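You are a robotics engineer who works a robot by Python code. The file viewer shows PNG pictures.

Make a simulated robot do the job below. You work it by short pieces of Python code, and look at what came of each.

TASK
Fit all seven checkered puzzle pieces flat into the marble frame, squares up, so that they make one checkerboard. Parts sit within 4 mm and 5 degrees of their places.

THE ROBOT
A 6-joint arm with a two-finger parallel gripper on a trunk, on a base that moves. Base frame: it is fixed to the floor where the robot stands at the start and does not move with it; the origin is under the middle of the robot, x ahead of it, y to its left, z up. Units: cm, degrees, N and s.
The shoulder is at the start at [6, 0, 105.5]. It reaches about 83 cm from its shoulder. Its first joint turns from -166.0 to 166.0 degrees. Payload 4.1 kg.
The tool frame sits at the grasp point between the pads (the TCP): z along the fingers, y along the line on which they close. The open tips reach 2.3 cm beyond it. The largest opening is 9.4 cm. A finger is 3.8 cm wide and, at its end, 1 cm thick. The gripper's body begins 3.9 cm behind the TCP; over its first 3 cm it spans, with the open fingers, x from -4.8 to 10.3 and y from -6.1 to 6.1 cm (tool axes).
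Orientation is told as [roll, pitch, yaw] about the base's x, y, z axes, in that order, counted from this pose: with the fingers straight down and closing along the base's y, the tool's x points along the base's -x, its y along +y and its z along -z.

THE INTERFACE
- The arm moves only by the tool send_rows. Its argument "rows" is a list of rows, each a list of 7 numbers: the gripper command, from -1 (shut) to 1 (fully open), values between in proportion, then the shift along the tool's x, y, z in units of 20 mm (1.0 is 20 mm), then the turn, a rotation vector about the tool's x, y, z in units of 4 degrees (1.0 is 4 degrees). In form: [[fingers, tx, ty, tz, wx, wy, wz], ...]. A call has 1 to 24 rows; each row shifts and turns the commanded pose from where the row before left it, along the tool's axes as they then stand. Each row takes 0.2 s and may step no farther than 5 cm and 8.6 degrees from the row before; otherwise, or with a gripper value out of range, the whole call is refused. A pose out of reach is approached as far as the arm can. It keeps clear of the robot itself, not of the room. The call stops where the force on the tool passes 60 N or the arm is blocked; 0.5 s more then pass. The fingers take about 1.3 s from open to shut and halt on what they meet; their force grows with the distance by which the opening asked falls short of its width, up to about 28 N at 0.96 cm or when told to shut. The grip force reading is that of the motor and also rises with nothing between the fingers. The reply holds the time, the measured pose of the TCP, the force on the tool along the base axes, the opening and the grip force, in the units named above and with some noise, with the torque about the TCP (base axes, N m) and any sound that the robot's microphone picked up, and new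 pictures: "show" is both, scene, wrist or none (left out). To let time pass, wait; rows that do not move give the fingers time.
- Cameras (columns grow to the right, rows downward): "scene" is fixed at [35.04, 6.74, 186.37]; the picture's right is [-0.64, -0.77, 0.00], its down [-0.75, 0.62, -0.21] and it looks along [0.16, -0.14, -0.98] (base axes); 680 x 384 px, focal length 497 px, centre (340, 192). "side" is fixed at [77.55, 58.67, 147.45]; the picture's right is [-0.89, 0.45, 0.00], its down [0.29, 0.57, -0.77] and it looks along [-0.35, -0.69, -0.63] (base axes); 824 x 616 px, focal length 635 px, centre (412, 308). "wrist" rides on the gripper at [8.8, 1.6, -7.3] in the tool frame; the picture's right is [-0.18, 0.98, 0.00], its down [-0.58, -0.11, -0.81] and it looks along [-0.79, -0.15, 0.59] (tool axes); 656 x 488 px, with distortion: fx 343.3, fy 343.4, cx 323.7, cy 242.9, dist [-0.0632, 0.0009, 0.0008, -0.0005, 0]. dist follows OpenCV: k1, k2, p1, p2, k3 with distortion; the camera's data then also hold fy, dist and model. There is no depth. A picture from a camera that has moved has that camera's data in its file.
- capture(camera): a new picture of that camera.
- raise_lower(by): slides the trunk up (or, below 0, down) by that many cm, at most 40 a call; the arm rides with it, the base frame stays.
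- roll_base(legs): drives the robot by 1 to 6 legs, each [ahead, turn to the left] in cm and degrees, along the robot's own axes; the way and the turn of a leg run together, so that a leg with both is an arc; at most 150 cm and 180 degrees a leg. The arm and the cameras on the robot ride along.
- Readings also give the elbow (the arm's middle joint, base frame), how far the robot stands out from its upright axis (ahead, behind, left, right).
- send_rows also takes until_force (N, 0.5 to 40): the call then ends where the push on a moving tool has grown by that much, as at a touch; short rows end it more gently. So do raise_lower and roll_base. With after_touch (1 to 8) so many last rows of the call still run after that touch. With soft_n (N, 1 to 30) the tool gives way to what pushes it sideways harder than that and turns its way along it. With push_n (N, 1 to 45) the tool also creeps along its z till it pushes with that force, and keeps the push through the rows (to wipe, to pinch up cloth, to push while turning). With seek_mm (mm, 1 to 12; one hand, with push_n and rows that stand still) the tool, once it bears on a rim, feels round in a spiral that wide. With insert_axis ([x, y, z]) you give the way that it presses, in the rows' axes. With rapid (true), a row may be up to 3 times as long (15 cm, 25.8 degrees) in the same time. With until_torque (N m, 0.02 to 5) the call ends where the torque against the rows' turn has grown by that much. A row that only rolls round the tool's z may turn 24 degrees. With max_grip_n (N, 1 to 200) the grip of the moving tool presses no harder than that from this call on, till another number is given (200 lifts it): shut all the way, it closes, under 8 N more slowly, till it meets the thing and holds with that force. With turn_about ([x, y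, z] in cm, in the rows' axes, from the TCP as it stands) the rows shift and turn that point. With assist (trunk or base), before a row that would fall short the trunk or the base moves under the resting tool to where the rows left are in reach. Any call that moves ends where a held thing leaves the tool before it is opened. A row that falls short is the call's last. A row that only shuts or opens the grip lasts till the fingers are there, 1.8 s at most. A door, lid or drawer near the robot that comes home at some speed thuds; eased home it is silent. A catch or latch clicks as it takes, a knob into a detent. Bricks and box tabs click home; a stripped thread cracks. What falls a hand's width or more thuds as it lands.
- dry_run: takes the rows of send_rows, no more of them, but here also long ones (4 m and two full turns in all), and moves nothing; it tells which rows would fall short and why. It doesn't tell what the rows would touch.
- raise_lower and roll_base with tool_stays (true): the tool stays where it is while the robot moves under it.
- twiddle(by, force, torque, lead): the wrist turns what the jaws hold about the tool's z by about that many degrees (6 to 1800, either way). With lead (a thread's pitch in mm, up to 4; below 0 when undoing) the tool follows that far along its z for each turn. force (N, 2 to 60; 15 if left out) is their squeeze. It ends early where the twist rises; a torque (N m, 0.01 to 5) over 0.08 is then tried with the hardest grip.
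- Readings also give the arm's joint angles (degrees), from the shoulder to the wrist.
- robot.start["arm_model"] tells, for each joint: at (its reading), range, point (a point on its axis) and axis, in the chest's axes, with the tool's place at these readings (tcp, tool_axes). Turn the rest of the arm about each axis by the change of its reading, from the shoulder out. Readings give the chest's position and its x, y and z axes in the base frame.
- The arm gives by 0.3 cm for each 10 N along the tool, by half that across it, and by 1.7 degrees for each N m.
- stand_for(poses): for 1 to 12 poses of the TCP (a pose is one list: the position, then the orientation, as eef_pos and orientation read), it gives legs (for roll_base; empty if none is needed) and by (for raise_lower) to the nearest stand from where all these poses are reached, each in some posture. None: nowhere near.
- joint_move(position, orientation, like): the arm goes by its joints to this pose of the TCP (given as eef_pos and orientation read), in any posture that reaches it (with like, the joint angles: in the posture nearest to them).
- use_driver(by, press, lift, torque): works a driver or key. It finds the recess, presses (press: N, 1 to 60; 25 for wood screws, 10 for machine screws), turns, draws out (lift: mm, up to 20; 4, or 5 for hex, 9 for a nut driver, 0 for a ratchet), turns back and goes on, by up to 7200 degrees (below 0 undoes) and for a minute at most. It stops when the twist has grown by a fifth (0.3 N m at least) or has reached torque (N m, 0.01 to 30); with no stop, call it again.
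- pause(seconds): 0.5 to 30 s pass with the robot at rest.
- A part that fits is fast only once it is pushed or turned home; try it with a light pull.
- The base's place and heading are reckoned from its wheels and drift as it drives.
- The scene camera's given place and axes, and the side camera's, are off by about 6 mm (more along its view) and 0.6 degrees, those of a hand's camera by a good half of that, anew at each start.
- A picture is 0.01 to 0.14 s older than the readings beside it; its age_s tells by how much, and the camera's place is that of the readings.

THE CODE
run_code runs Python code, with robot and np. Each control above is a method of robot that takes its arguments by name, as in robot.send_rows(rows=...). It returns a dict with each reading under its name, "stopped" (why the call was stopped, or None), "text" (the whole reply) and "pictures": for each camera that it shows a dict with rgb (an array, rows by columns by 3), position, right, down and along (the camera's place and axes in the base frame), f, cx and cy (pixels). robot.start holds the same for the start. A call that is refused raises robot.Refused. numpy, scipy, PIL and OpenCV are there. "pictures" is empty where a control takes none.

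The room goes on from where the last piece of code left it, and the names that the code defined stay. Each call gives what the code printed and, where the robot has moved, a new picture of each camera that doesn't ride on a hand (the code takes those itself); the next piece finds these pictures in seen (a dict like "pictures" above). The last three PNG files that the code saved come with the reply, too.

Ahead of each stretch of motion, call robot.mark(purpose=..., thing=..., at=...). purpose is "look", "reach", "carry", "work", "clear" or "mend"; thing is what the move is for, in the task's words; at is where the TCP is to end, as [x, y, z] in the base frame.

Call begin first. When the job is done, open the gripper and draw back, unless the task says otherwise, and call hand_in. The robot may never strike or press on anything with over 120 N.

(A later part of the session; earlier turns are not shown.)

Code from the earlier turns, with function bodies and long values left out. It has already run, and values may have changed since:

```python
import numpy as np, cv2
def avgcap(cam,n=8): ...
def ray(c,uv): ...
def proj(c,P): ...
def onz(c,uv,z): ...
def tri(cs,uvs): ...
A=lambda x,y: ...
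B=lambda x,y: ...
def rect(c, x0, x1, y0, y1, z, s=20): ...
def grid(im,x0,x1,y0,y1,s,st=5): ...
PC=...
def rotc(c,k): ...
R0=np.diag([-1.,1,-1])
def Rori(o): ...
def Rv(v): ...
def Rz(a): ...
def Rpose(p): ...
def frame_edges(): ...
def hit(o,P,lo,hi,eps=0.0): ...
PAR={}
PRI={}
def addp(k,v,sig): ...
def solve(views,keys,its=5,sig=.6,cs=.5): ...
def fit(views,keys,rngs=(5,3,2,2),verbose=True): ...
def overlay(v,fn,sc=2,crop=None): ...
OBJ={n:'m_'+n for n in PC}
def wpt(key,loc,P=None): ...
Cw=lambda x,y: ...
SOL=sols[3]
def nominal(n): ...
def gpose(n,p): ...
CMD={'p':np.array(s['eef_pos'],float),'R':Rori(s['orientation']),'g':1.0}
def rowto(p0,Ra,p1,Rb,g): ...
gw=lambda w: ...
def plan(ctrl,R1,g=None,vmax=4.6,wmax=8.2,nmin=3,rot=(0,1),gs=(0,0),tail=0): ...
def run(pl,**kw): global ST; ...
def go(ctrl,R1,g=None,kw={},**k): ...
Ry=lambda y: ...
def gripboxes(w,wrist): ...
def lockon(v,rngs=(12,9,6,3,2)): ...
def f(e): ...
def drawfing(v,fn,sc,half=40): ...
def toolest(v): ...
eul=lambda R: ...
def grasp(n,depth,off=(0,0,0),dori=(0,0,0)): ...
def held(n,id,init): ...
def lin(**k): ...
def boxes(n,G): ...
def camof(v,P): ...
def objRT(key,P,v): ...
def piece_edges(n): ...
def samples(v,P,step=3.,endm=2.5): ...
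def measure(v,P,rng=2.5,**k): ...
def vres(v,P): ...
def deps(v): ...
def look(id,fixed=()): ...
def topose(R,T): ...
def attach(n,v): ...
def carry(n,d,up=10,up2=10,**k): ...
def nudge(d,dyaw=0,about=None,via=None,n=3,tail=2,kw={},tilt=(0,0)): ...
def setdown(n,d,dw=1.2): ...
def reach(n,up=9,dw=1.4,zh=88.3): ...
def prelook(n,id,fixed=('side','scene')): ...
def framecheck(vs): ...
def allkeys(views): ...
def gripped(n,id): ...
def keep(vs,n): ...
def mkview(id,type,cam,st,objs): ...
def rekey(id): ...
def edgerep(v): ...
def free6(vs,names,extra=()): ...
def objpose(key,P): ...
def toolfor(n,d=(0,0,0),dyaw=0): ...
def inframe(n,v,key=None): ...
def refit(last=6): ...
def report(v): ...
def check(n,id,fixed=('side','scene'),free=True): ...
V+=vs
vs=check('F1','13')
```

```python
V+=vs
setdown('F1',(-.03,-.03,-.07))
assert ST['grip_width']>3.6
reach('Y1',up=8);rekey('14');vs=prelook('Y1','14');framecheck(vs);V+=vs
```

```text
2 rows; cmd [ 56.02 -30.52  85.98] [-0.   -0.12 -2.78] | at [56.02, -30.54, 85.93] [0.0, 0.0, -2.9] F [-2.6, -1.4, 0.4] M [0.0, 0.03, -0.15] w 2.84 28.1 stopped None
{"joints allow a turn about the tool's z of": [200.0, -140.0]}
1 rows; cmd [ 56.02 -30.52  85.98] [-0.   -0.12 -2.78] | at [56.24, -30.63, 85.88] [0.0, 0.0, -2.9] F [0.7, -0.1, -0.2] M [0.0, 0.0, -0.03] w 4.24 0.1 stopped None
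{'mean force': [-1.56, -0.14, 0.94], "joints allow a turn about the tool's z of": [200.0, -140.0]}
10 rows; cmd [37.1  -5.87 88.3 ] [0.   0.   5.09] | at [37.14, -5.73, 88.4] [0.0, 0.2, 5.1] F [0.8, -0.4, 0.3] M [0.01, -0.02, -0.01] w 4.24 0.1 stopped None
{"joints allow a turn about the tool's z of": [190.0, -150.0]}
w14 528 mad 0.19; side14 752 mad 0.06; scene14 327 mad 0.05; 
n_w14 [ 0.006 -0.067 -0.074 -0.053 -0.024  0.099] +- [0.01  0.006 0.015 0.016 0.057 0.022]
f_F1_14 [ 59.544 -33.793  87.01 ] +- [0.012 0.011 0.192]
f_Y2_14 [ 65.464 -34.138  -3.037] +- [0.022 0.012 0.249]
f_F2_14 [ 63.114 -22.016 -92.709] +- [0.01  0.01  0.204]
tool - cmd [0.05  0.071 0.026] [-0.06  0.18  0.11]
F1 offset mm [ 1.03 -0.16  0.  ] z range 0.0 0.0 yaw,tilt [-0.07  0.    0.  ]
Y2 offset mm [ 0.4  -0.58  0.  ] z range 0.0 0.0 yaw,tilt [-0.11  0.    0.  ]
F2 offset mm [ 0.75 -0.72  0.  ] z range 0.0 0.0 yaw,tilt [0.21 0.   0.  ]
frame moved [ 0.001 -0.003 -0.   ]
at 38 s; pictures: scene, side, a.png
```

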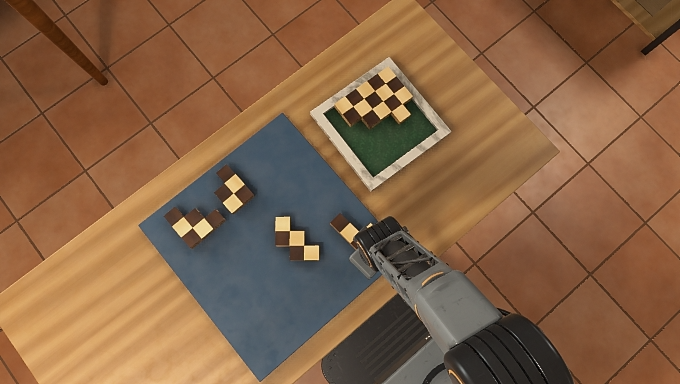

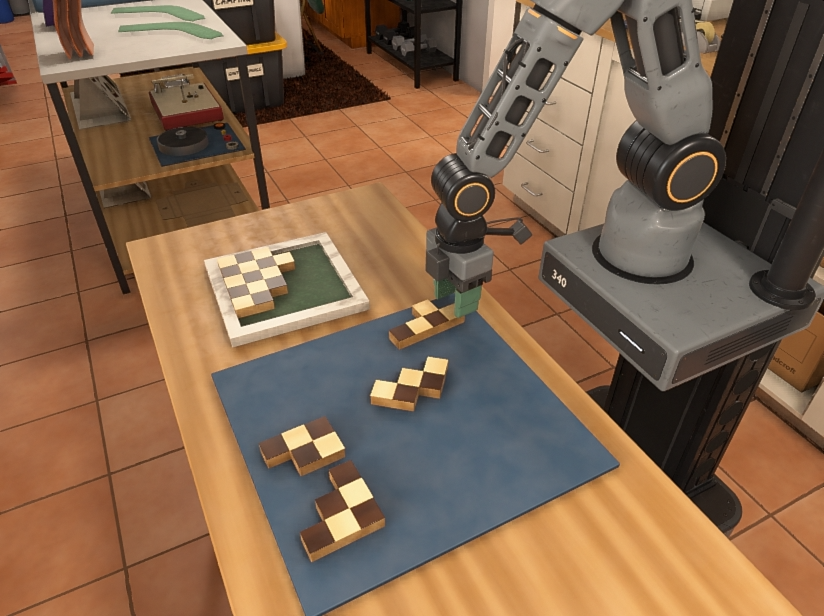

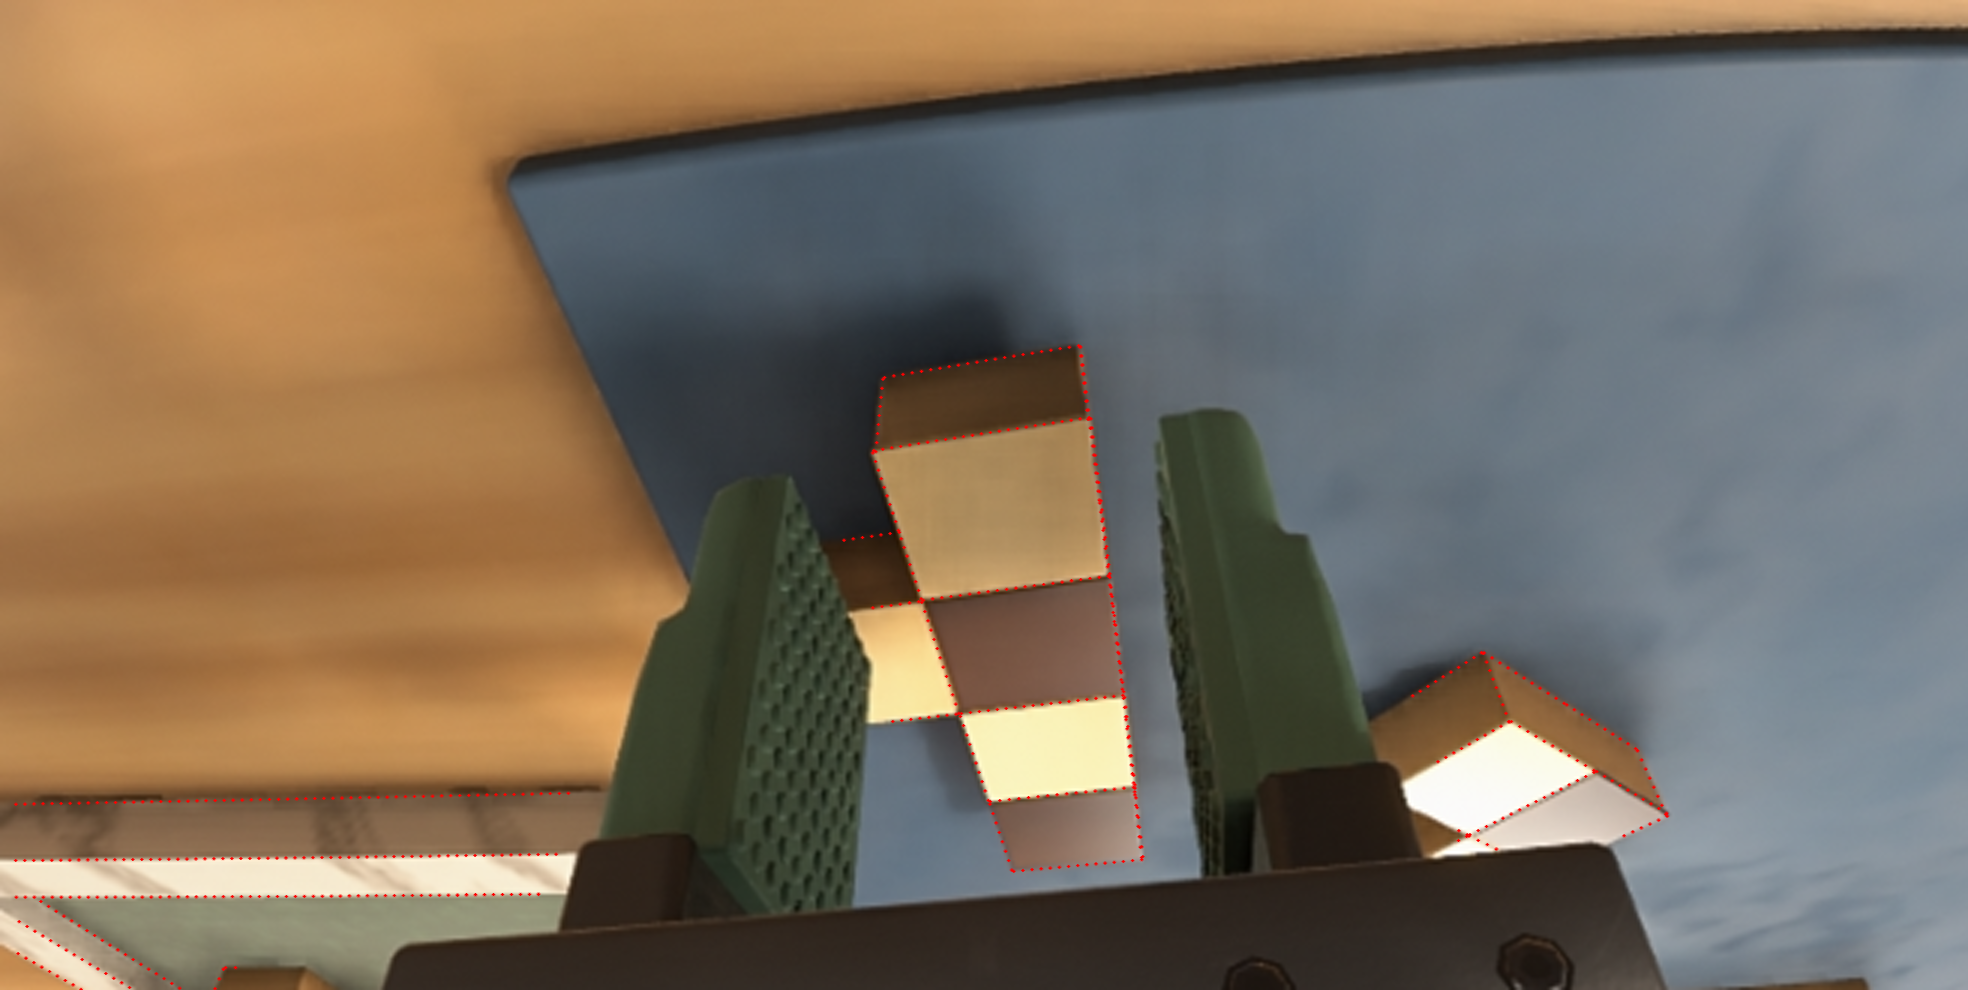

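```python
grasp('Y1',.8,(-.03,-.06,-.08),(.05,-.1,-.1))
vs=gripped('Y1','15')
assert 2.7<ST['grip_width']<3.1 and ST['stopped'] is None and np.abs(PAR['m_Y1g']-PAR['m_Y1'])[:2].max()<.25
carry('Y1',(-.6,.55,1.2),up=7,up2=7,vmax=3.6)
vs=check('Y1','16');V+=vs;refit(6);report(vs[0])
```

```text
5 rows; cmd [37.07 -5.93 85.87] [ 0.05 -0.1   4.99] | at [37.11, -5.99, 85.86] [0.0, 0.2, 5.0] F [-0.3, 0.3, -0.6] M [0.06, -0.01, -0.03] w 2.86 28.3 stopped None
{'mean force': [-0.05, -0.03, 0.21], "joints allow a turn about the tool's z of": [190.0, -150.0]}
w15 317 mad 0.26; side15 739 mad 0.06; scene15 326 mad 0.05; 
n_w15 [-0.026 -0.025  0.017 -0.021  0.016  0.13 ] +- [0.022 0.014 0.02  0.038 0.08  0.041]
m_Y1g [37.868 -5.925  5.203] +- [0.009 0.017 0.157]
moved [ 0.024 -0.124  0.109]
in hand [ 0.793  0.02  -1.421  0.073  0.02  -0.217]
10 rows; cmd [ 55.85 -18.04  87.49] [-0.02  0.22 -3.  ] | at [55.72, -18.45, 87.43] [-0.1, 0.3, -2.9] F [-0.4, -0.4, -1.0] M [0.01, -0.01, 0.02] w 2.86 28.0 stopped None
{"joints allow a turn about the tool's z of": [190.0, -150.0]}
[('w16', 0.15), ('side16', 0.08), ('scene16', 0.06)]
F1 offset mm [ 1.11 -0.04  0.  ] z range 0.0 0.0 yaw,tilt [-0.26  0.    0.  ]
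Y2 offset mm [ 0.48 -0.61  0.  ] z range 0.0 0.0 yaw,tilt [-0.36  0.    0.  ]
F2 offset mm [ 0.87 -0.52  0.  ] z range 0.0 0.0 yaw,tilt [-0.08  0.    0.  ]
Y1 offset mm [-6.99  2.35 10.91] z range 10.75 11.05 yaw,tilt [0.1  0.01 0.19]
tool - cmd [-0.111 -0.319 -0.092] [0.01 0.19 0.1 ]
slip [-0.    -0.025 -0.005  0.26   0.343 -0.174]
G [ 3.     0.056  1.736 18.072 22.063  0.814  1.716  0.019 -0.008  0.025]
zm [82.715]
zf [83.841  0.099]
frame [ 58.324 -26.201  -2.935]
cam_wrist [-0.159 -0.236 -0.426 -0.036 -0.532  0.071  0.088 -0.111  0.38   0.365 -0.072]
F1 offset mm [ 1.08 -0.05 -0.  ] z range -0.0 -0.0 yaw,tilt [-0.25  0.    0.  ]
Y2 offset mm [ 0.14 -0.45 -0.  ] z range -0.0 -0.0 yaw,tilt [0.34 0.   0.  ]
F2 offset mm [ 0.85 -0.51 -0.  ] z range -0.0 -0.0 yaw,tilt [-0.11  0.    0.  ]
Y1 offset mm [-6.98  2.26 10.9 ] z range 10.8 11.01 yaw,tilt [0.22 0.14 0.14]
tool - cmd [-0.112 -0.318 -0.097] [0.02 0.2  0.07]
at 42 s; pictures: scene, side, b.png, a.png
```

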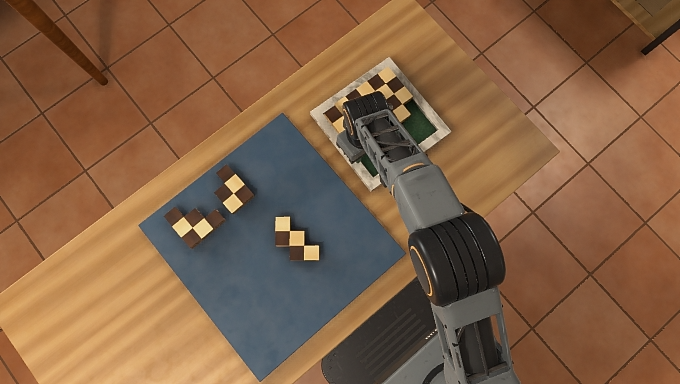

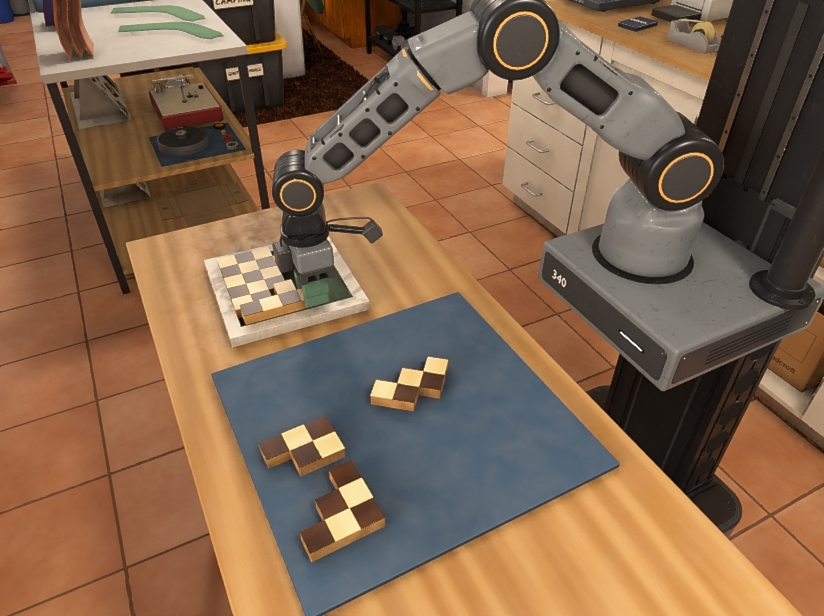

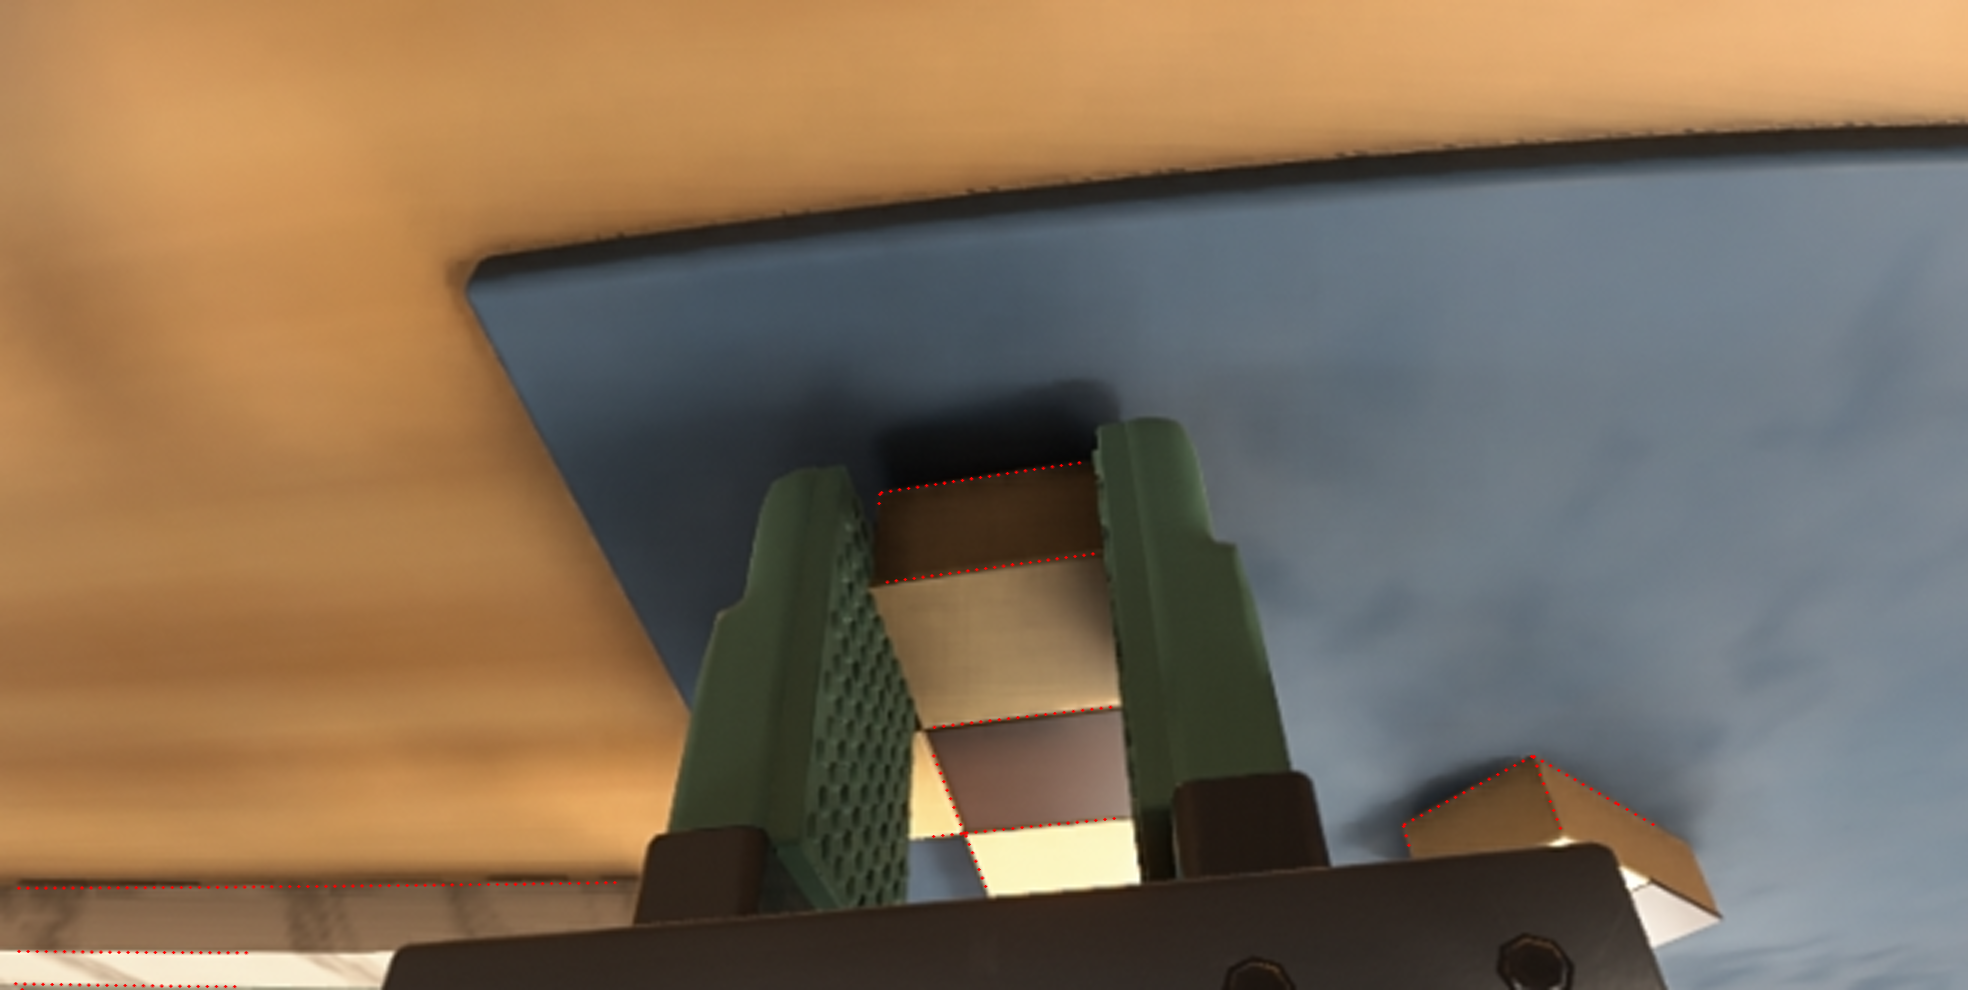

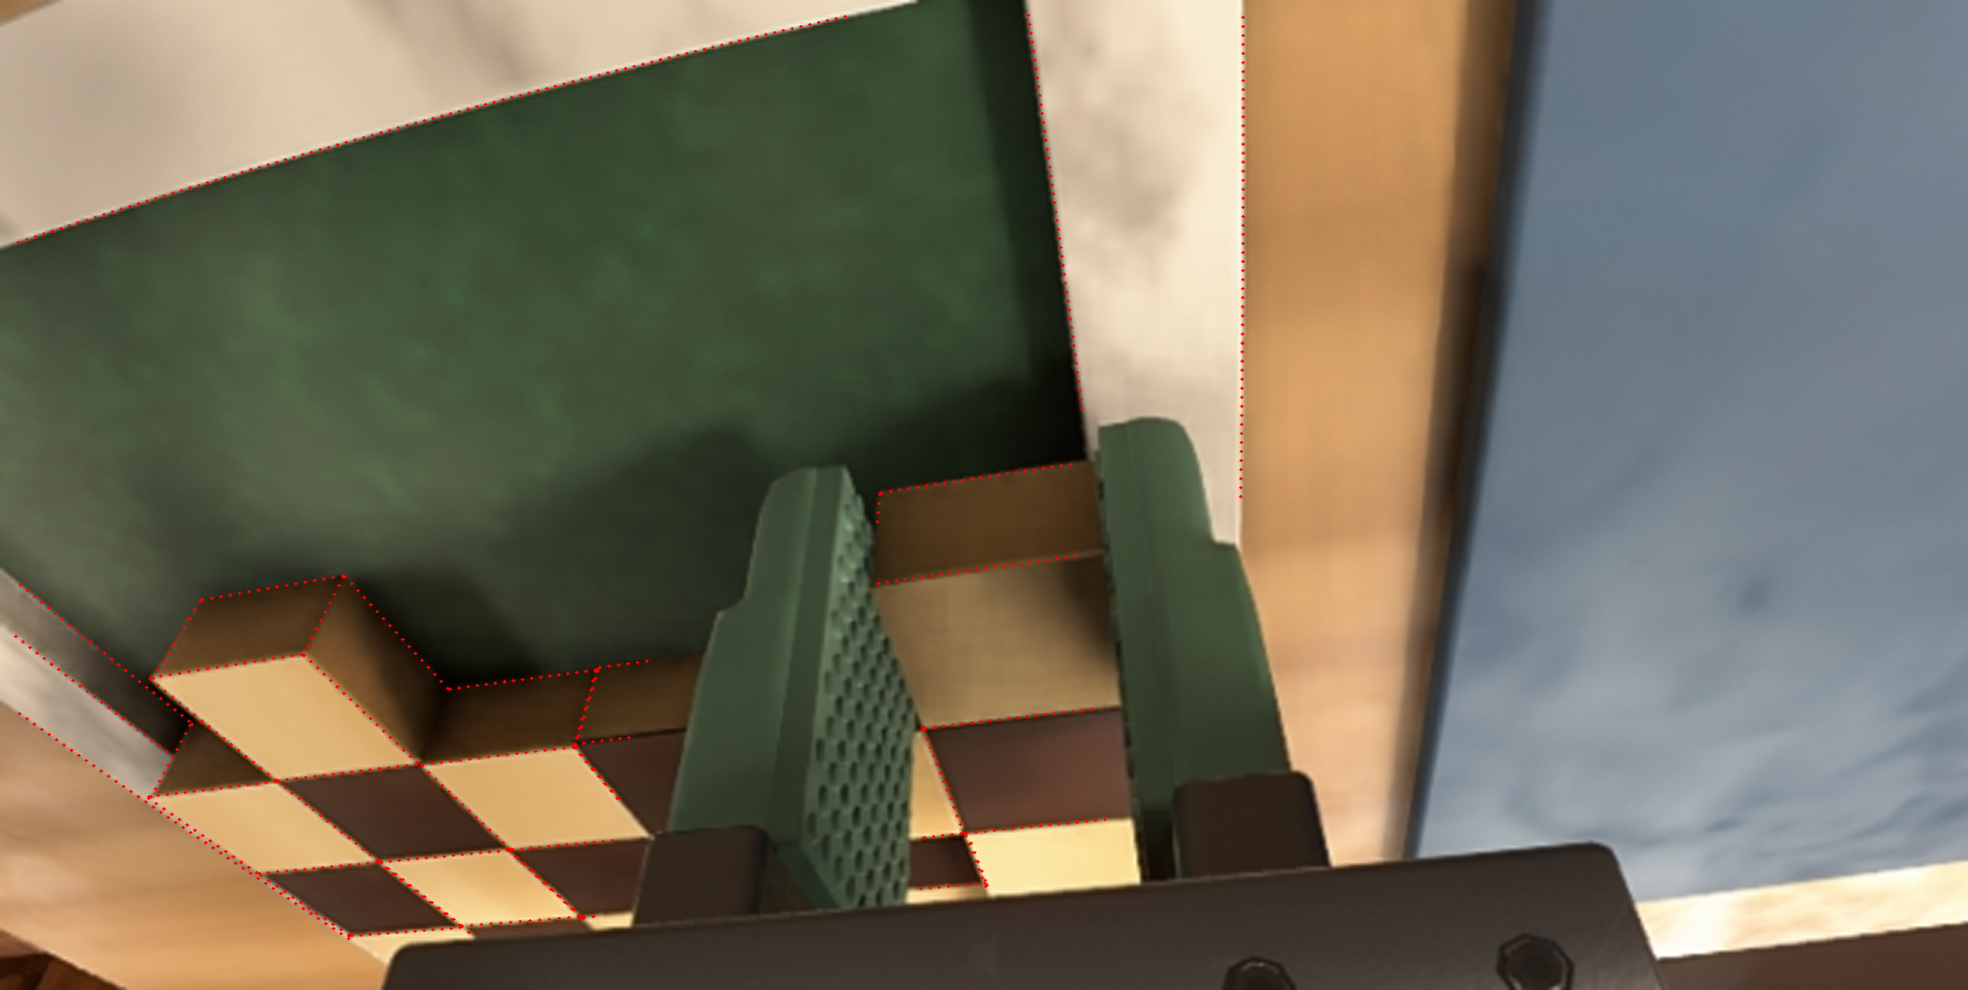

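```python
def rebase(v):
    p,R=toolest(v);CMD.update(p=p,R=R)
def centre(n,v):
    R,T=objRT(v['objs'][n],PAR,v);return R@np.r_[np.mean(list(PC[n]),0)*3,0]+T
def steps(ds,dyaw=0,tilt=(0,0),about=None,tail=2,**kw):
    Rf=Rz(PAR[OBJ['frame']][2]);Q=Rv(Rf@[tilt[0],tilt[1],0])@Rz(dyaw);p,R=CMD['p'],CMD['R'];R1=Q@R;q=p.copy()
    if about is not None: q=q+(Q-np.eye(3))@(p-about)
    rows=[]
    for d in ds:
        q=q+Rf@np.array(d,float);rows.append(rowto(p,R,q,R1,CMD['g']));p,R=q,R1
    return run((rows+[[CMD['g'],0,0,0,0,0,0]]*tail,[p],R1,CMD['g']),**kw)
rebase(vs[0])
steps([(.2,-.2,-.03),(.15,-.09,-.1),(.1,0,-.3),(.1,0,-.37),(.12,.06,-.22),(.1,.06,-.1)],dyaw=-.2,about=centre('Y1',vs[0]),until_force=7)
vs=check('Y1','17');V+=vs
```

```text
8 rows; cmd [ 56.51 -18.55  86.27] [-0.    0.42 -3.13] | at [56.63, -18.53, 86.46] [-0.1, 0.3, -3.2] F [0.0, -1.3, -0.7] M [-0.02, -0.01, -0.04] w 2.86 28.1 stopped stopped in row 8: the force on the tool changed by as much as was asked; the commanded pose now lies on the row's line, as far along as the tool got
{'mean force': [-5.02, -3.55, 3.14], "joints allow a turn about the tool's z of": [190.0, -150.0], 'stopped in row 8': "the force on the tool changed by as much as was asked; the commanded pose now lies on the row's line, as far along as the tool got"}
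[('w17', 0.17), ('side17', 0.07), ('scene17', 0.06)]
F1 offset mm [ 1.07 -0.06 -0.  ] z range -0.0 -0.0 yaw,tilt [-0.23  0.    0.  ]
Y2 offset mm [ 0.33 -0.47 -0.  ] z range -0.0 -0.0 yaw,tilt [0.44 0.   0.  ]
F2 offset mm [ 0.92 -0.56 -0.  ] z range -0.0 -0.0 yaw,tilt [0.09 0.   0.  ]
Y1 offset mm [0.56 0.77 2.15] z range 2.08 2.24 yaw,tilt [ 0.    0.07 -0.1 ]
tool - cmd [-0.02   0.025  0.223] [-0.07 -0.24 -0.01]
slip [ 0.004 -0.019 -0.008  0.269  0.346 -0.216]
at 44 s; pictures: scene, side, a.png
```

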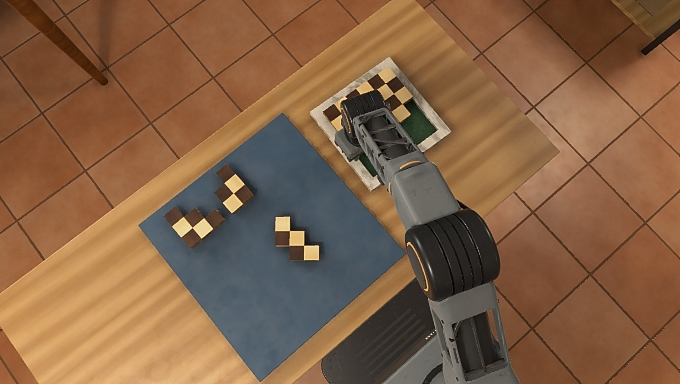

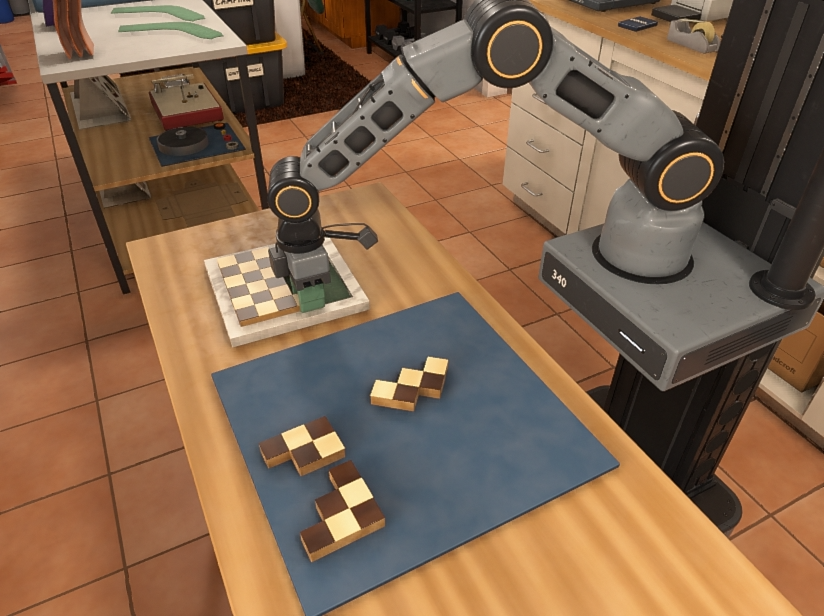

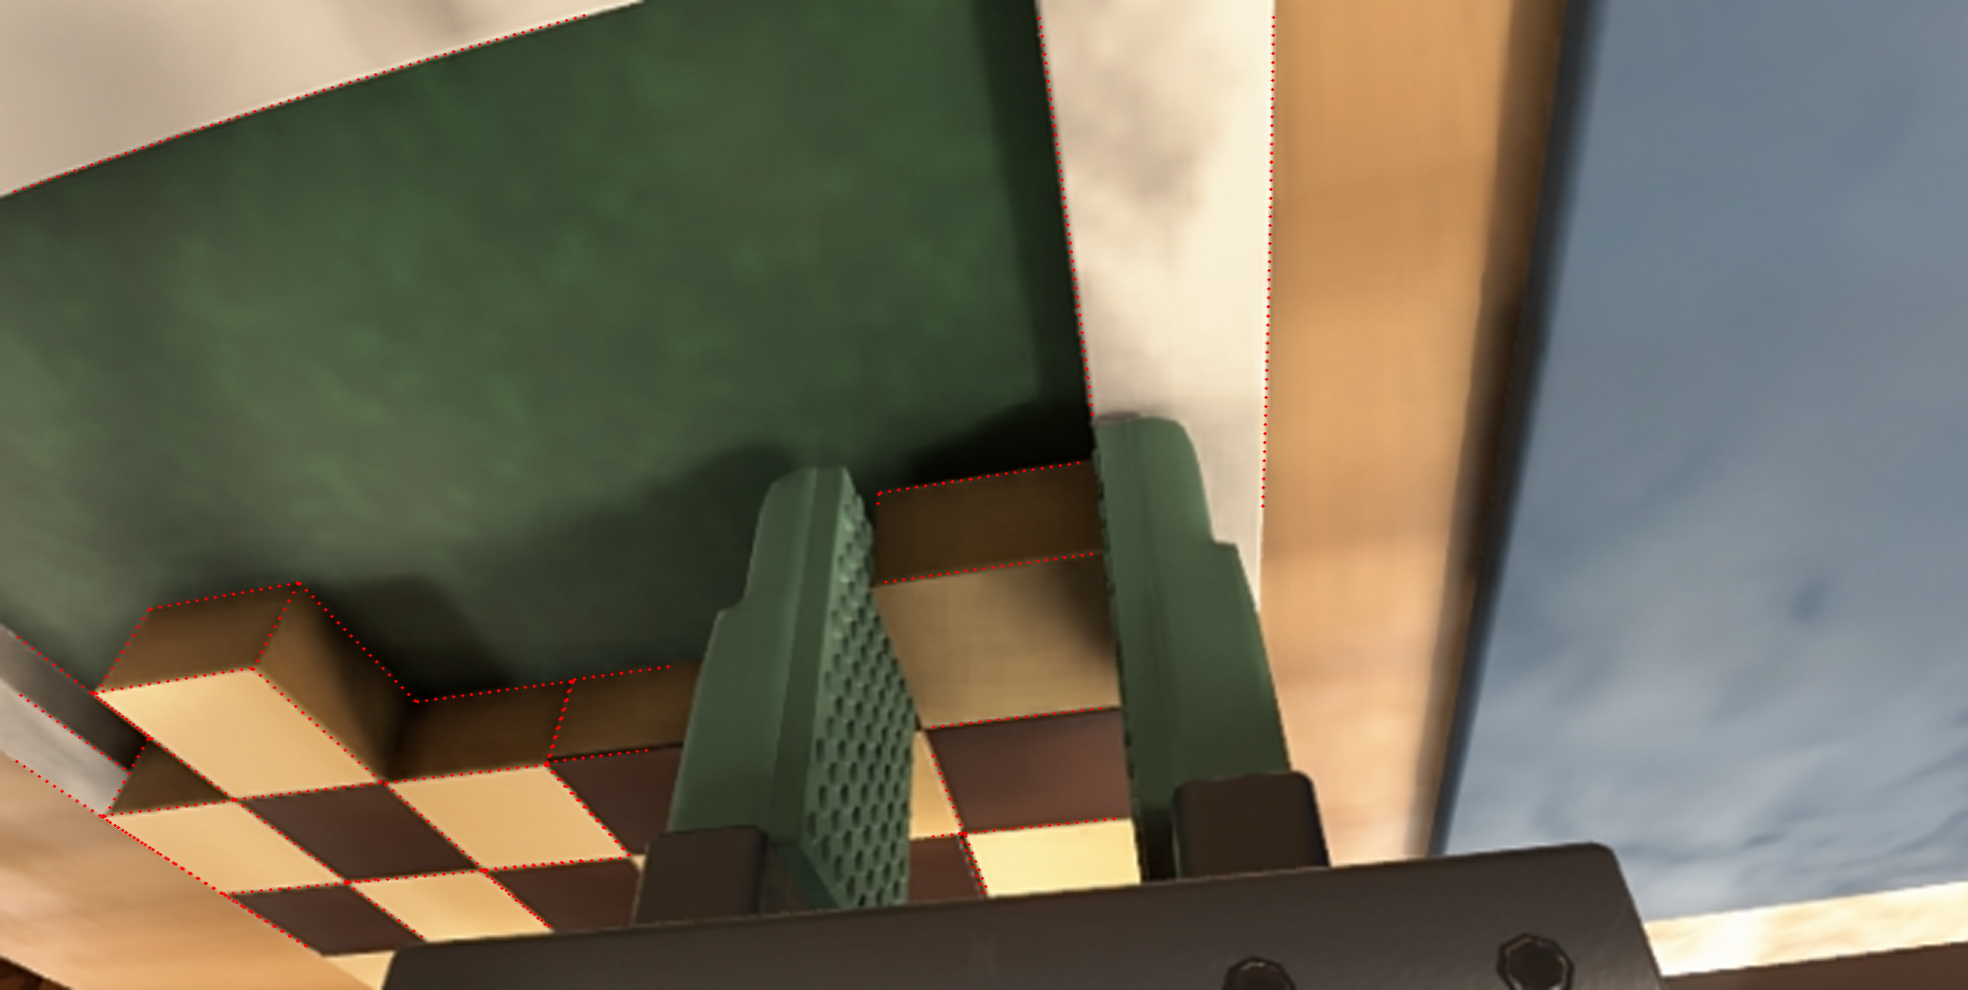

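```python
rebase(vs[0])
setdown('Y1',(-.02,-.02,-.2))
assert ST['grip_width']>3.6
reach('W',up=7);rekey('18');vs=prelook('W','18');framecheck(vs);V+=vs
w=free6(vs[1:],['Y1'])
```

```text
2 rows; cmd [ 56.46 -18.54  86.29] [-0.07  0.18 -3.14] | at [56.47, -18.53, 86.35] [-0.1, 0.3, -3.2] F [-2.2, -1.7, 1.3] M [-0.04, -0.06, 0.01] w 2.86 28.2 stopped None
{"joints allow a turn about the tool's z of": [190.0, -150.0]}
1 rows; cmd [ 56.46 -18.54  86.29] [-0.07  0.18 -3.14] | at [56.5, -18.5, 86.3] [0.0, 0.2, -3.2] F [0.3, 0.3, -0.6] M [-0.03, 0.01, 0.01] w 4.23 0.4 stopped None
{'mean force': [-0.63, -0.85, 1.51], "joints allow a turn about the tool's z of": [190.0, -150.0]}
10 rows; cmd [48.3   4.23 88.3 ] [ 0.    0.   50.56] | at [48.45, 4.06, 88.46] [-0.2, 0.1, 50.8] F [-0.4, -0.4, 0.2] M [0.02, 0.01, -0.01] w 7.38 0.1 stopped None
{"joints allow a turn about the tool's z of": [210.0, -120.0]}
w18 358 mad 0.18; side18 657 mad 0.08; scene18 277 mad 0.05; 
n_w18 [-0.181 -0.101 -0.047  0.232  0.067 -0.148] +- [0.007 0.01  0.013 0.099 0.073 0.061]
f_F1_18 [ 59.537 -33.789  86.985] +- [0.013 0.011 0.204]
f_Y2_18 [ 65.453 -34.13   -3.107] +- [0.021 0.011 0.232]
f_F2_18 [ 63.112 -22.004 -92.796] +- [0.014 0.015 0.33 ]
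f_Y1_18 [ 57.259 -18.584  -3.382] +- [0.009 0.014 0.188]
tool - cmd [-0.033 -0.27   0.113] [-0.   -0.04  0.09]
F1 offset mm [ 1.03 -0.16 -0.  ] z range -0.0 -0.0 yaw,tilt [-0.08  0.    0.  ]
Y2 offset mm [ 0.39 -0.52 -0.  ] z range -0.0 -0.0 yaw,tilt [-0.17  0.    0.  ]
F2 offset mm [ 0.73 -0.63 -0.  ] z range -0.0 -0.0 yaw,tilt [0.14 0.   0.  ]
Y1 offset mm [ 0.42  0.2  -0.  ] z range -0.0 -0.0 yaw,tilt [-0.45  0.    0.  ]
frame moved [0.006 0.004 0.032]
side18 651 mad 0.07; scene18 278 mad 0.05; 
x_Y1 [ 57.253 -18.586  84.853  -2.962  -0.067  -0.549] +- [0.01  0.025 0.024 0.313 0.402 0.294]
Y1 offset mm [0.4  0.49 0.33] z range -0.08 0.79 yaw,tilt [-0.03 -0.04 -0.55]
at 49 s; pictures: scene, side, a.png
```

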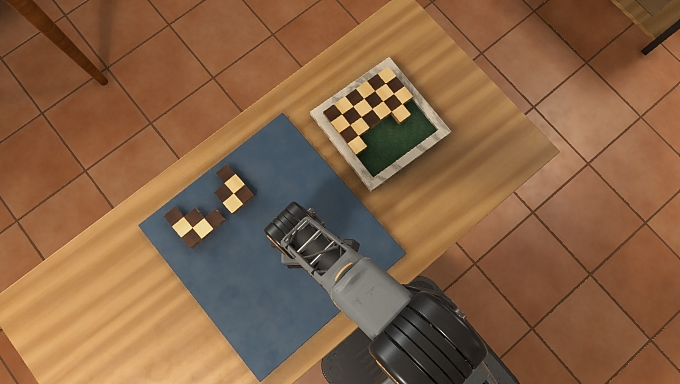

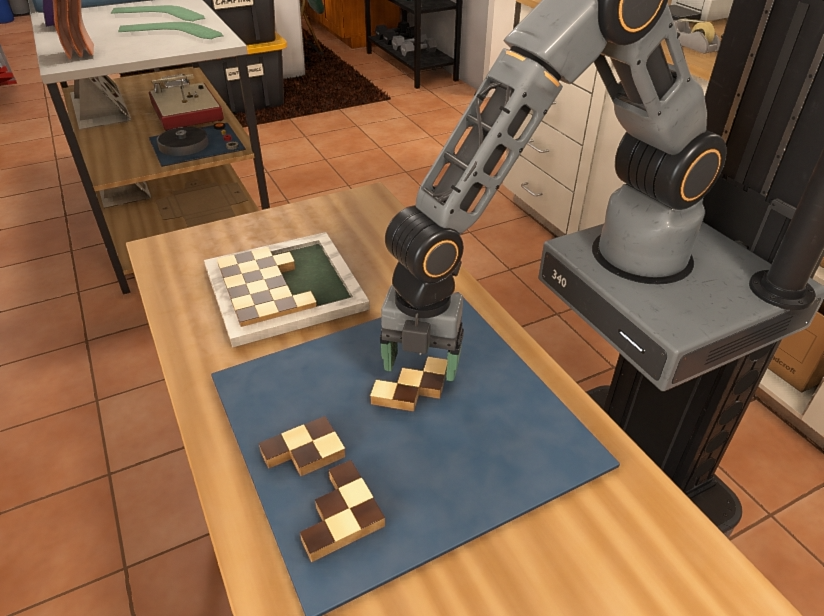

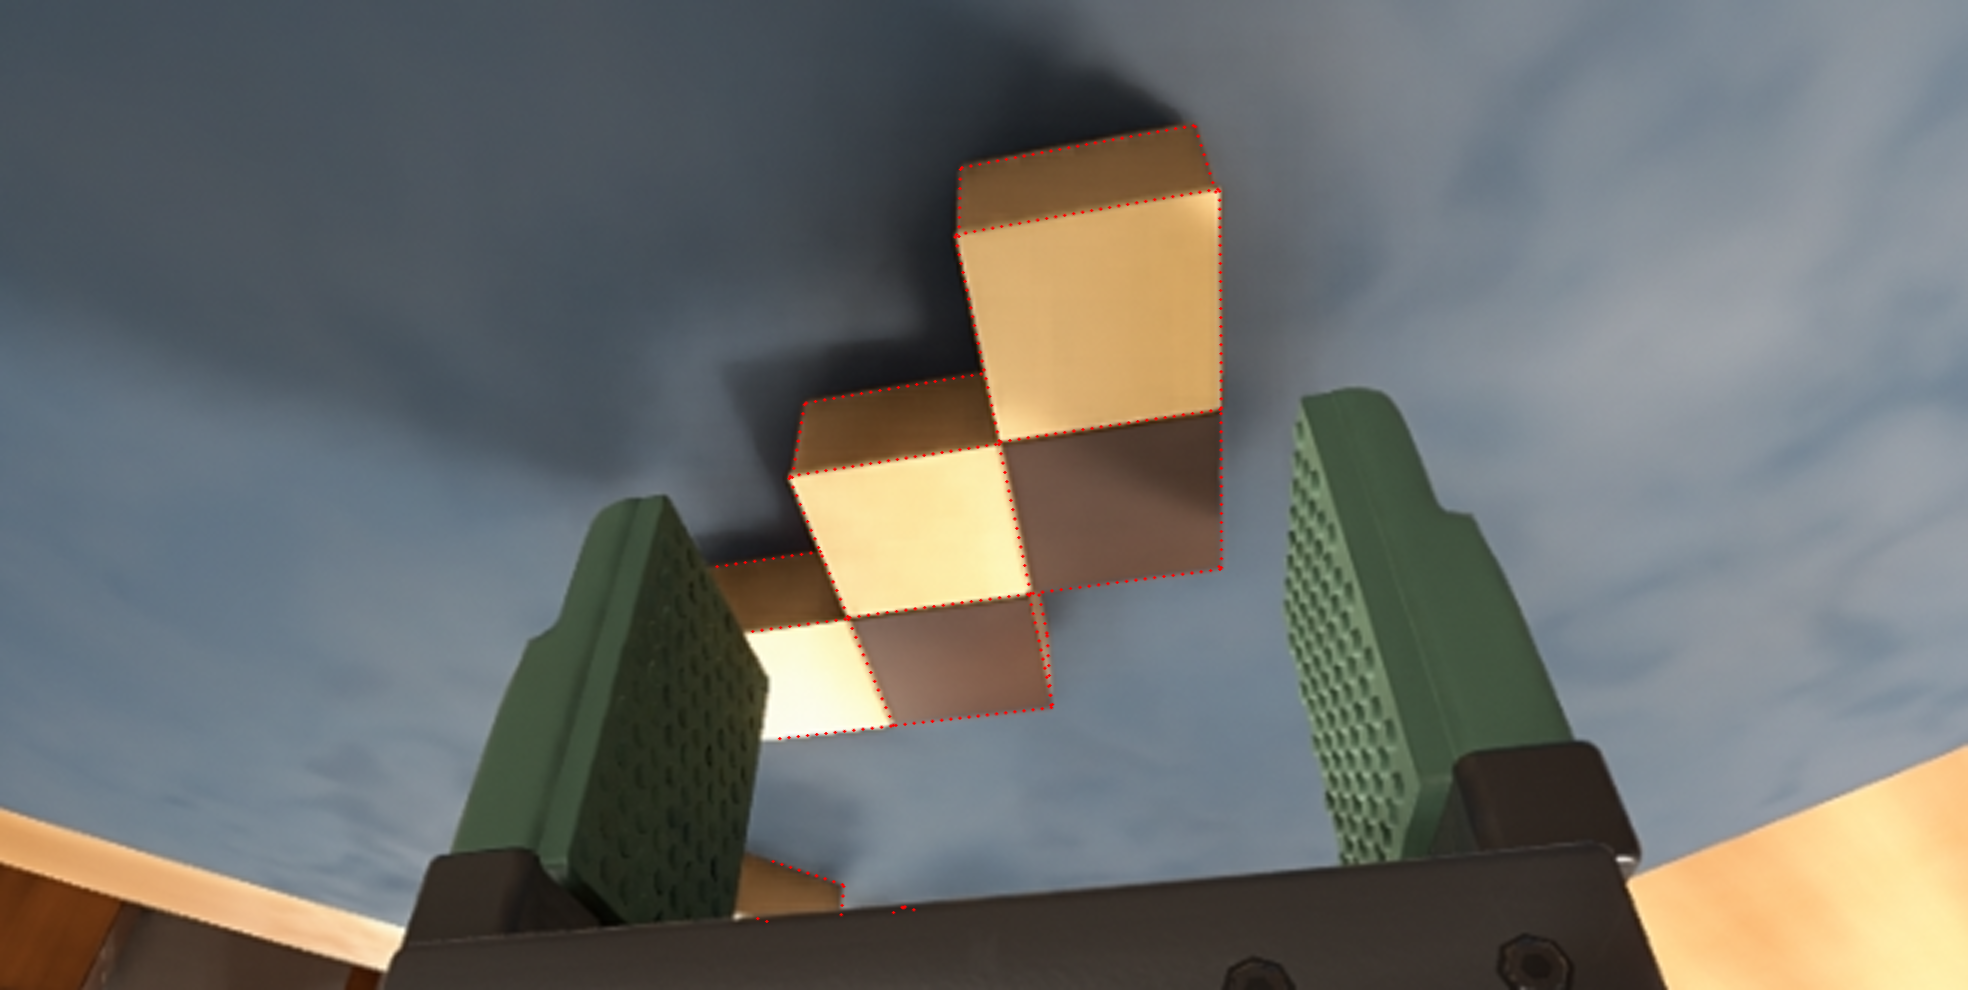

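```python
CMD['p']=CMD['p']+np.array([-.0,-.2,.08])
grasp('W',.8,(0,0,-.03),(0,0,-.1))
vs=gripped('W','19');p,R=toolest(vs[0]);print(p-CMD['p'],eul(R)-eul(CMD['R']));rebase(vs[0])
assert 5.7<ST['grip_width']<6.1 and ST['stopped'] is None and np.abs(PAR['m_Wg']-PAR['m_W'])[:2].max()<.25
carry('W',(-.6,-.6,1.25),up=7,up2=8,vmax=3.4,wmax=7)
vs=check('W','20');V+=vs;refit(6);report(vs[0])
```

```text
5 rows; cmd [48.3   4.23 85.92] [ 0.    0.   50.46] | at [48.46, 4.4, 85.86] [-0.2, 0.1, 50.8] F [-0.1, 1.4, 0.4] M [0.0, -0.02, -0.04] w 5.9 27.5 stopped None
{'mean force': [0.26, 0.13, 0.18], "joints allow a turn about the tool's z of": [210.0, -120.0]}
w19 302 mad 0.41; side19 624 mad 0.07; scene19 278 mad 0.05; 
n_w19 [-0.112 -0.087  0.054  0.032  0.085 -0.07 ] +- [0.014 0.019 0.015 0.113 0.095 0.127]
m_Wg [ 45.709   3.449 -39.34 ] +- [0.011 0.019 0.141]
moved [-0.006  0.006  0.1  ]
in hand [ -2.336   1.499  -1.466 -90.07    0.114  -0.129]
[ 0.04594093  0.08483963 -0.00655514] [-0.11432269  0.12908108  0.26947967]
12 rows; cmd [ 52.85 -20.51  87.57] [-0.11  0.13 -2.87] | at [52.87, -20.53, 87.53] [-0.1, 0.1, -3.0] F [-0.1, -0.2, -0.1] M [-0.02, 0.05, 0.01] w 5.89 28.0 stopped None
{"joints allow a turn about the tool's z of": [190.0, -150.0]}
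[('w20', 0.22), ('side20', 0.09), ('scene20', 0.06)]
F1 offset mm [ 1.08 -0.05 -0.  ] z range -0.0 -0.0 yaw,tilt [0.01 0.   0.  ]
Y2 offset mm [ 0.33 -0.71 -0.  ] z range -0.0 -0.0 yaw,tilt [0.43 0.   0.  ]
F2 offset mm [ 0.78 -0.66 -0.  ] z range -0.0 -0.0 yaw,tilt [0.21 0.   0.  ]
W  offset mm [-5.72 -6.58 11.63] z range 11.45 11.78 yaw,tilt [-0.13  0.19  0.12]
Y1 offset mm [ 0.51  0.26 -0.  ] z range -0.0 -0.0 yaw,tilt [-0.43  0.    0.  ]
tool - cmd [ 0.03  -0.061 -0.082] [ 0.19  0.12 -0.13]
slip [-0.002  0.006  0.004 -0.076 -0.374  0.151]
G [ 3.     0.056  1.735 18.078 22.061  0.814  1.713  0.02  -0.006  0.025]
zm [82.713]
zf [83.836  0.103]
frame [ 58.333 -26.192  -2.947]
cam_wrist [-0.151 -0.244 -0.452 -0.125 -0.526  0.102  0.105  0.416  0.496  0.844 -0.094]
F1 offset mm [ 1.05 -0.04 -0.  ] z range -0.0 -0.0 yaw,tilt [-0.  0.  0.]
Y2 offset mm [ 0.34 -0.5  -0.  ] z range -0.0 -0.0 yaw,tilt [0.54 0.   0.  ]
F2 offset mm [ 0.77 -0.64 -0.  ] z range -0.0 -0.0 yaw,tilt [0.22 0.   0.  ]
W  offset mm [-5.86 -6.54 11.76] z range 11.66 11.89 yaw,tilt [-0.18 -0.11  0.27]
Y1 offset mm [ 0.49  0.26 -0.  ] z range -0.0 -0.0 yaw,tilt [-0.41  0.    0.  ]
tool - cmd [ 0.046 -0.056 -0.085] [ 0.15  0.13 -0.13]
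at 54 s; pictures: scene, side, b.png, a.png
```

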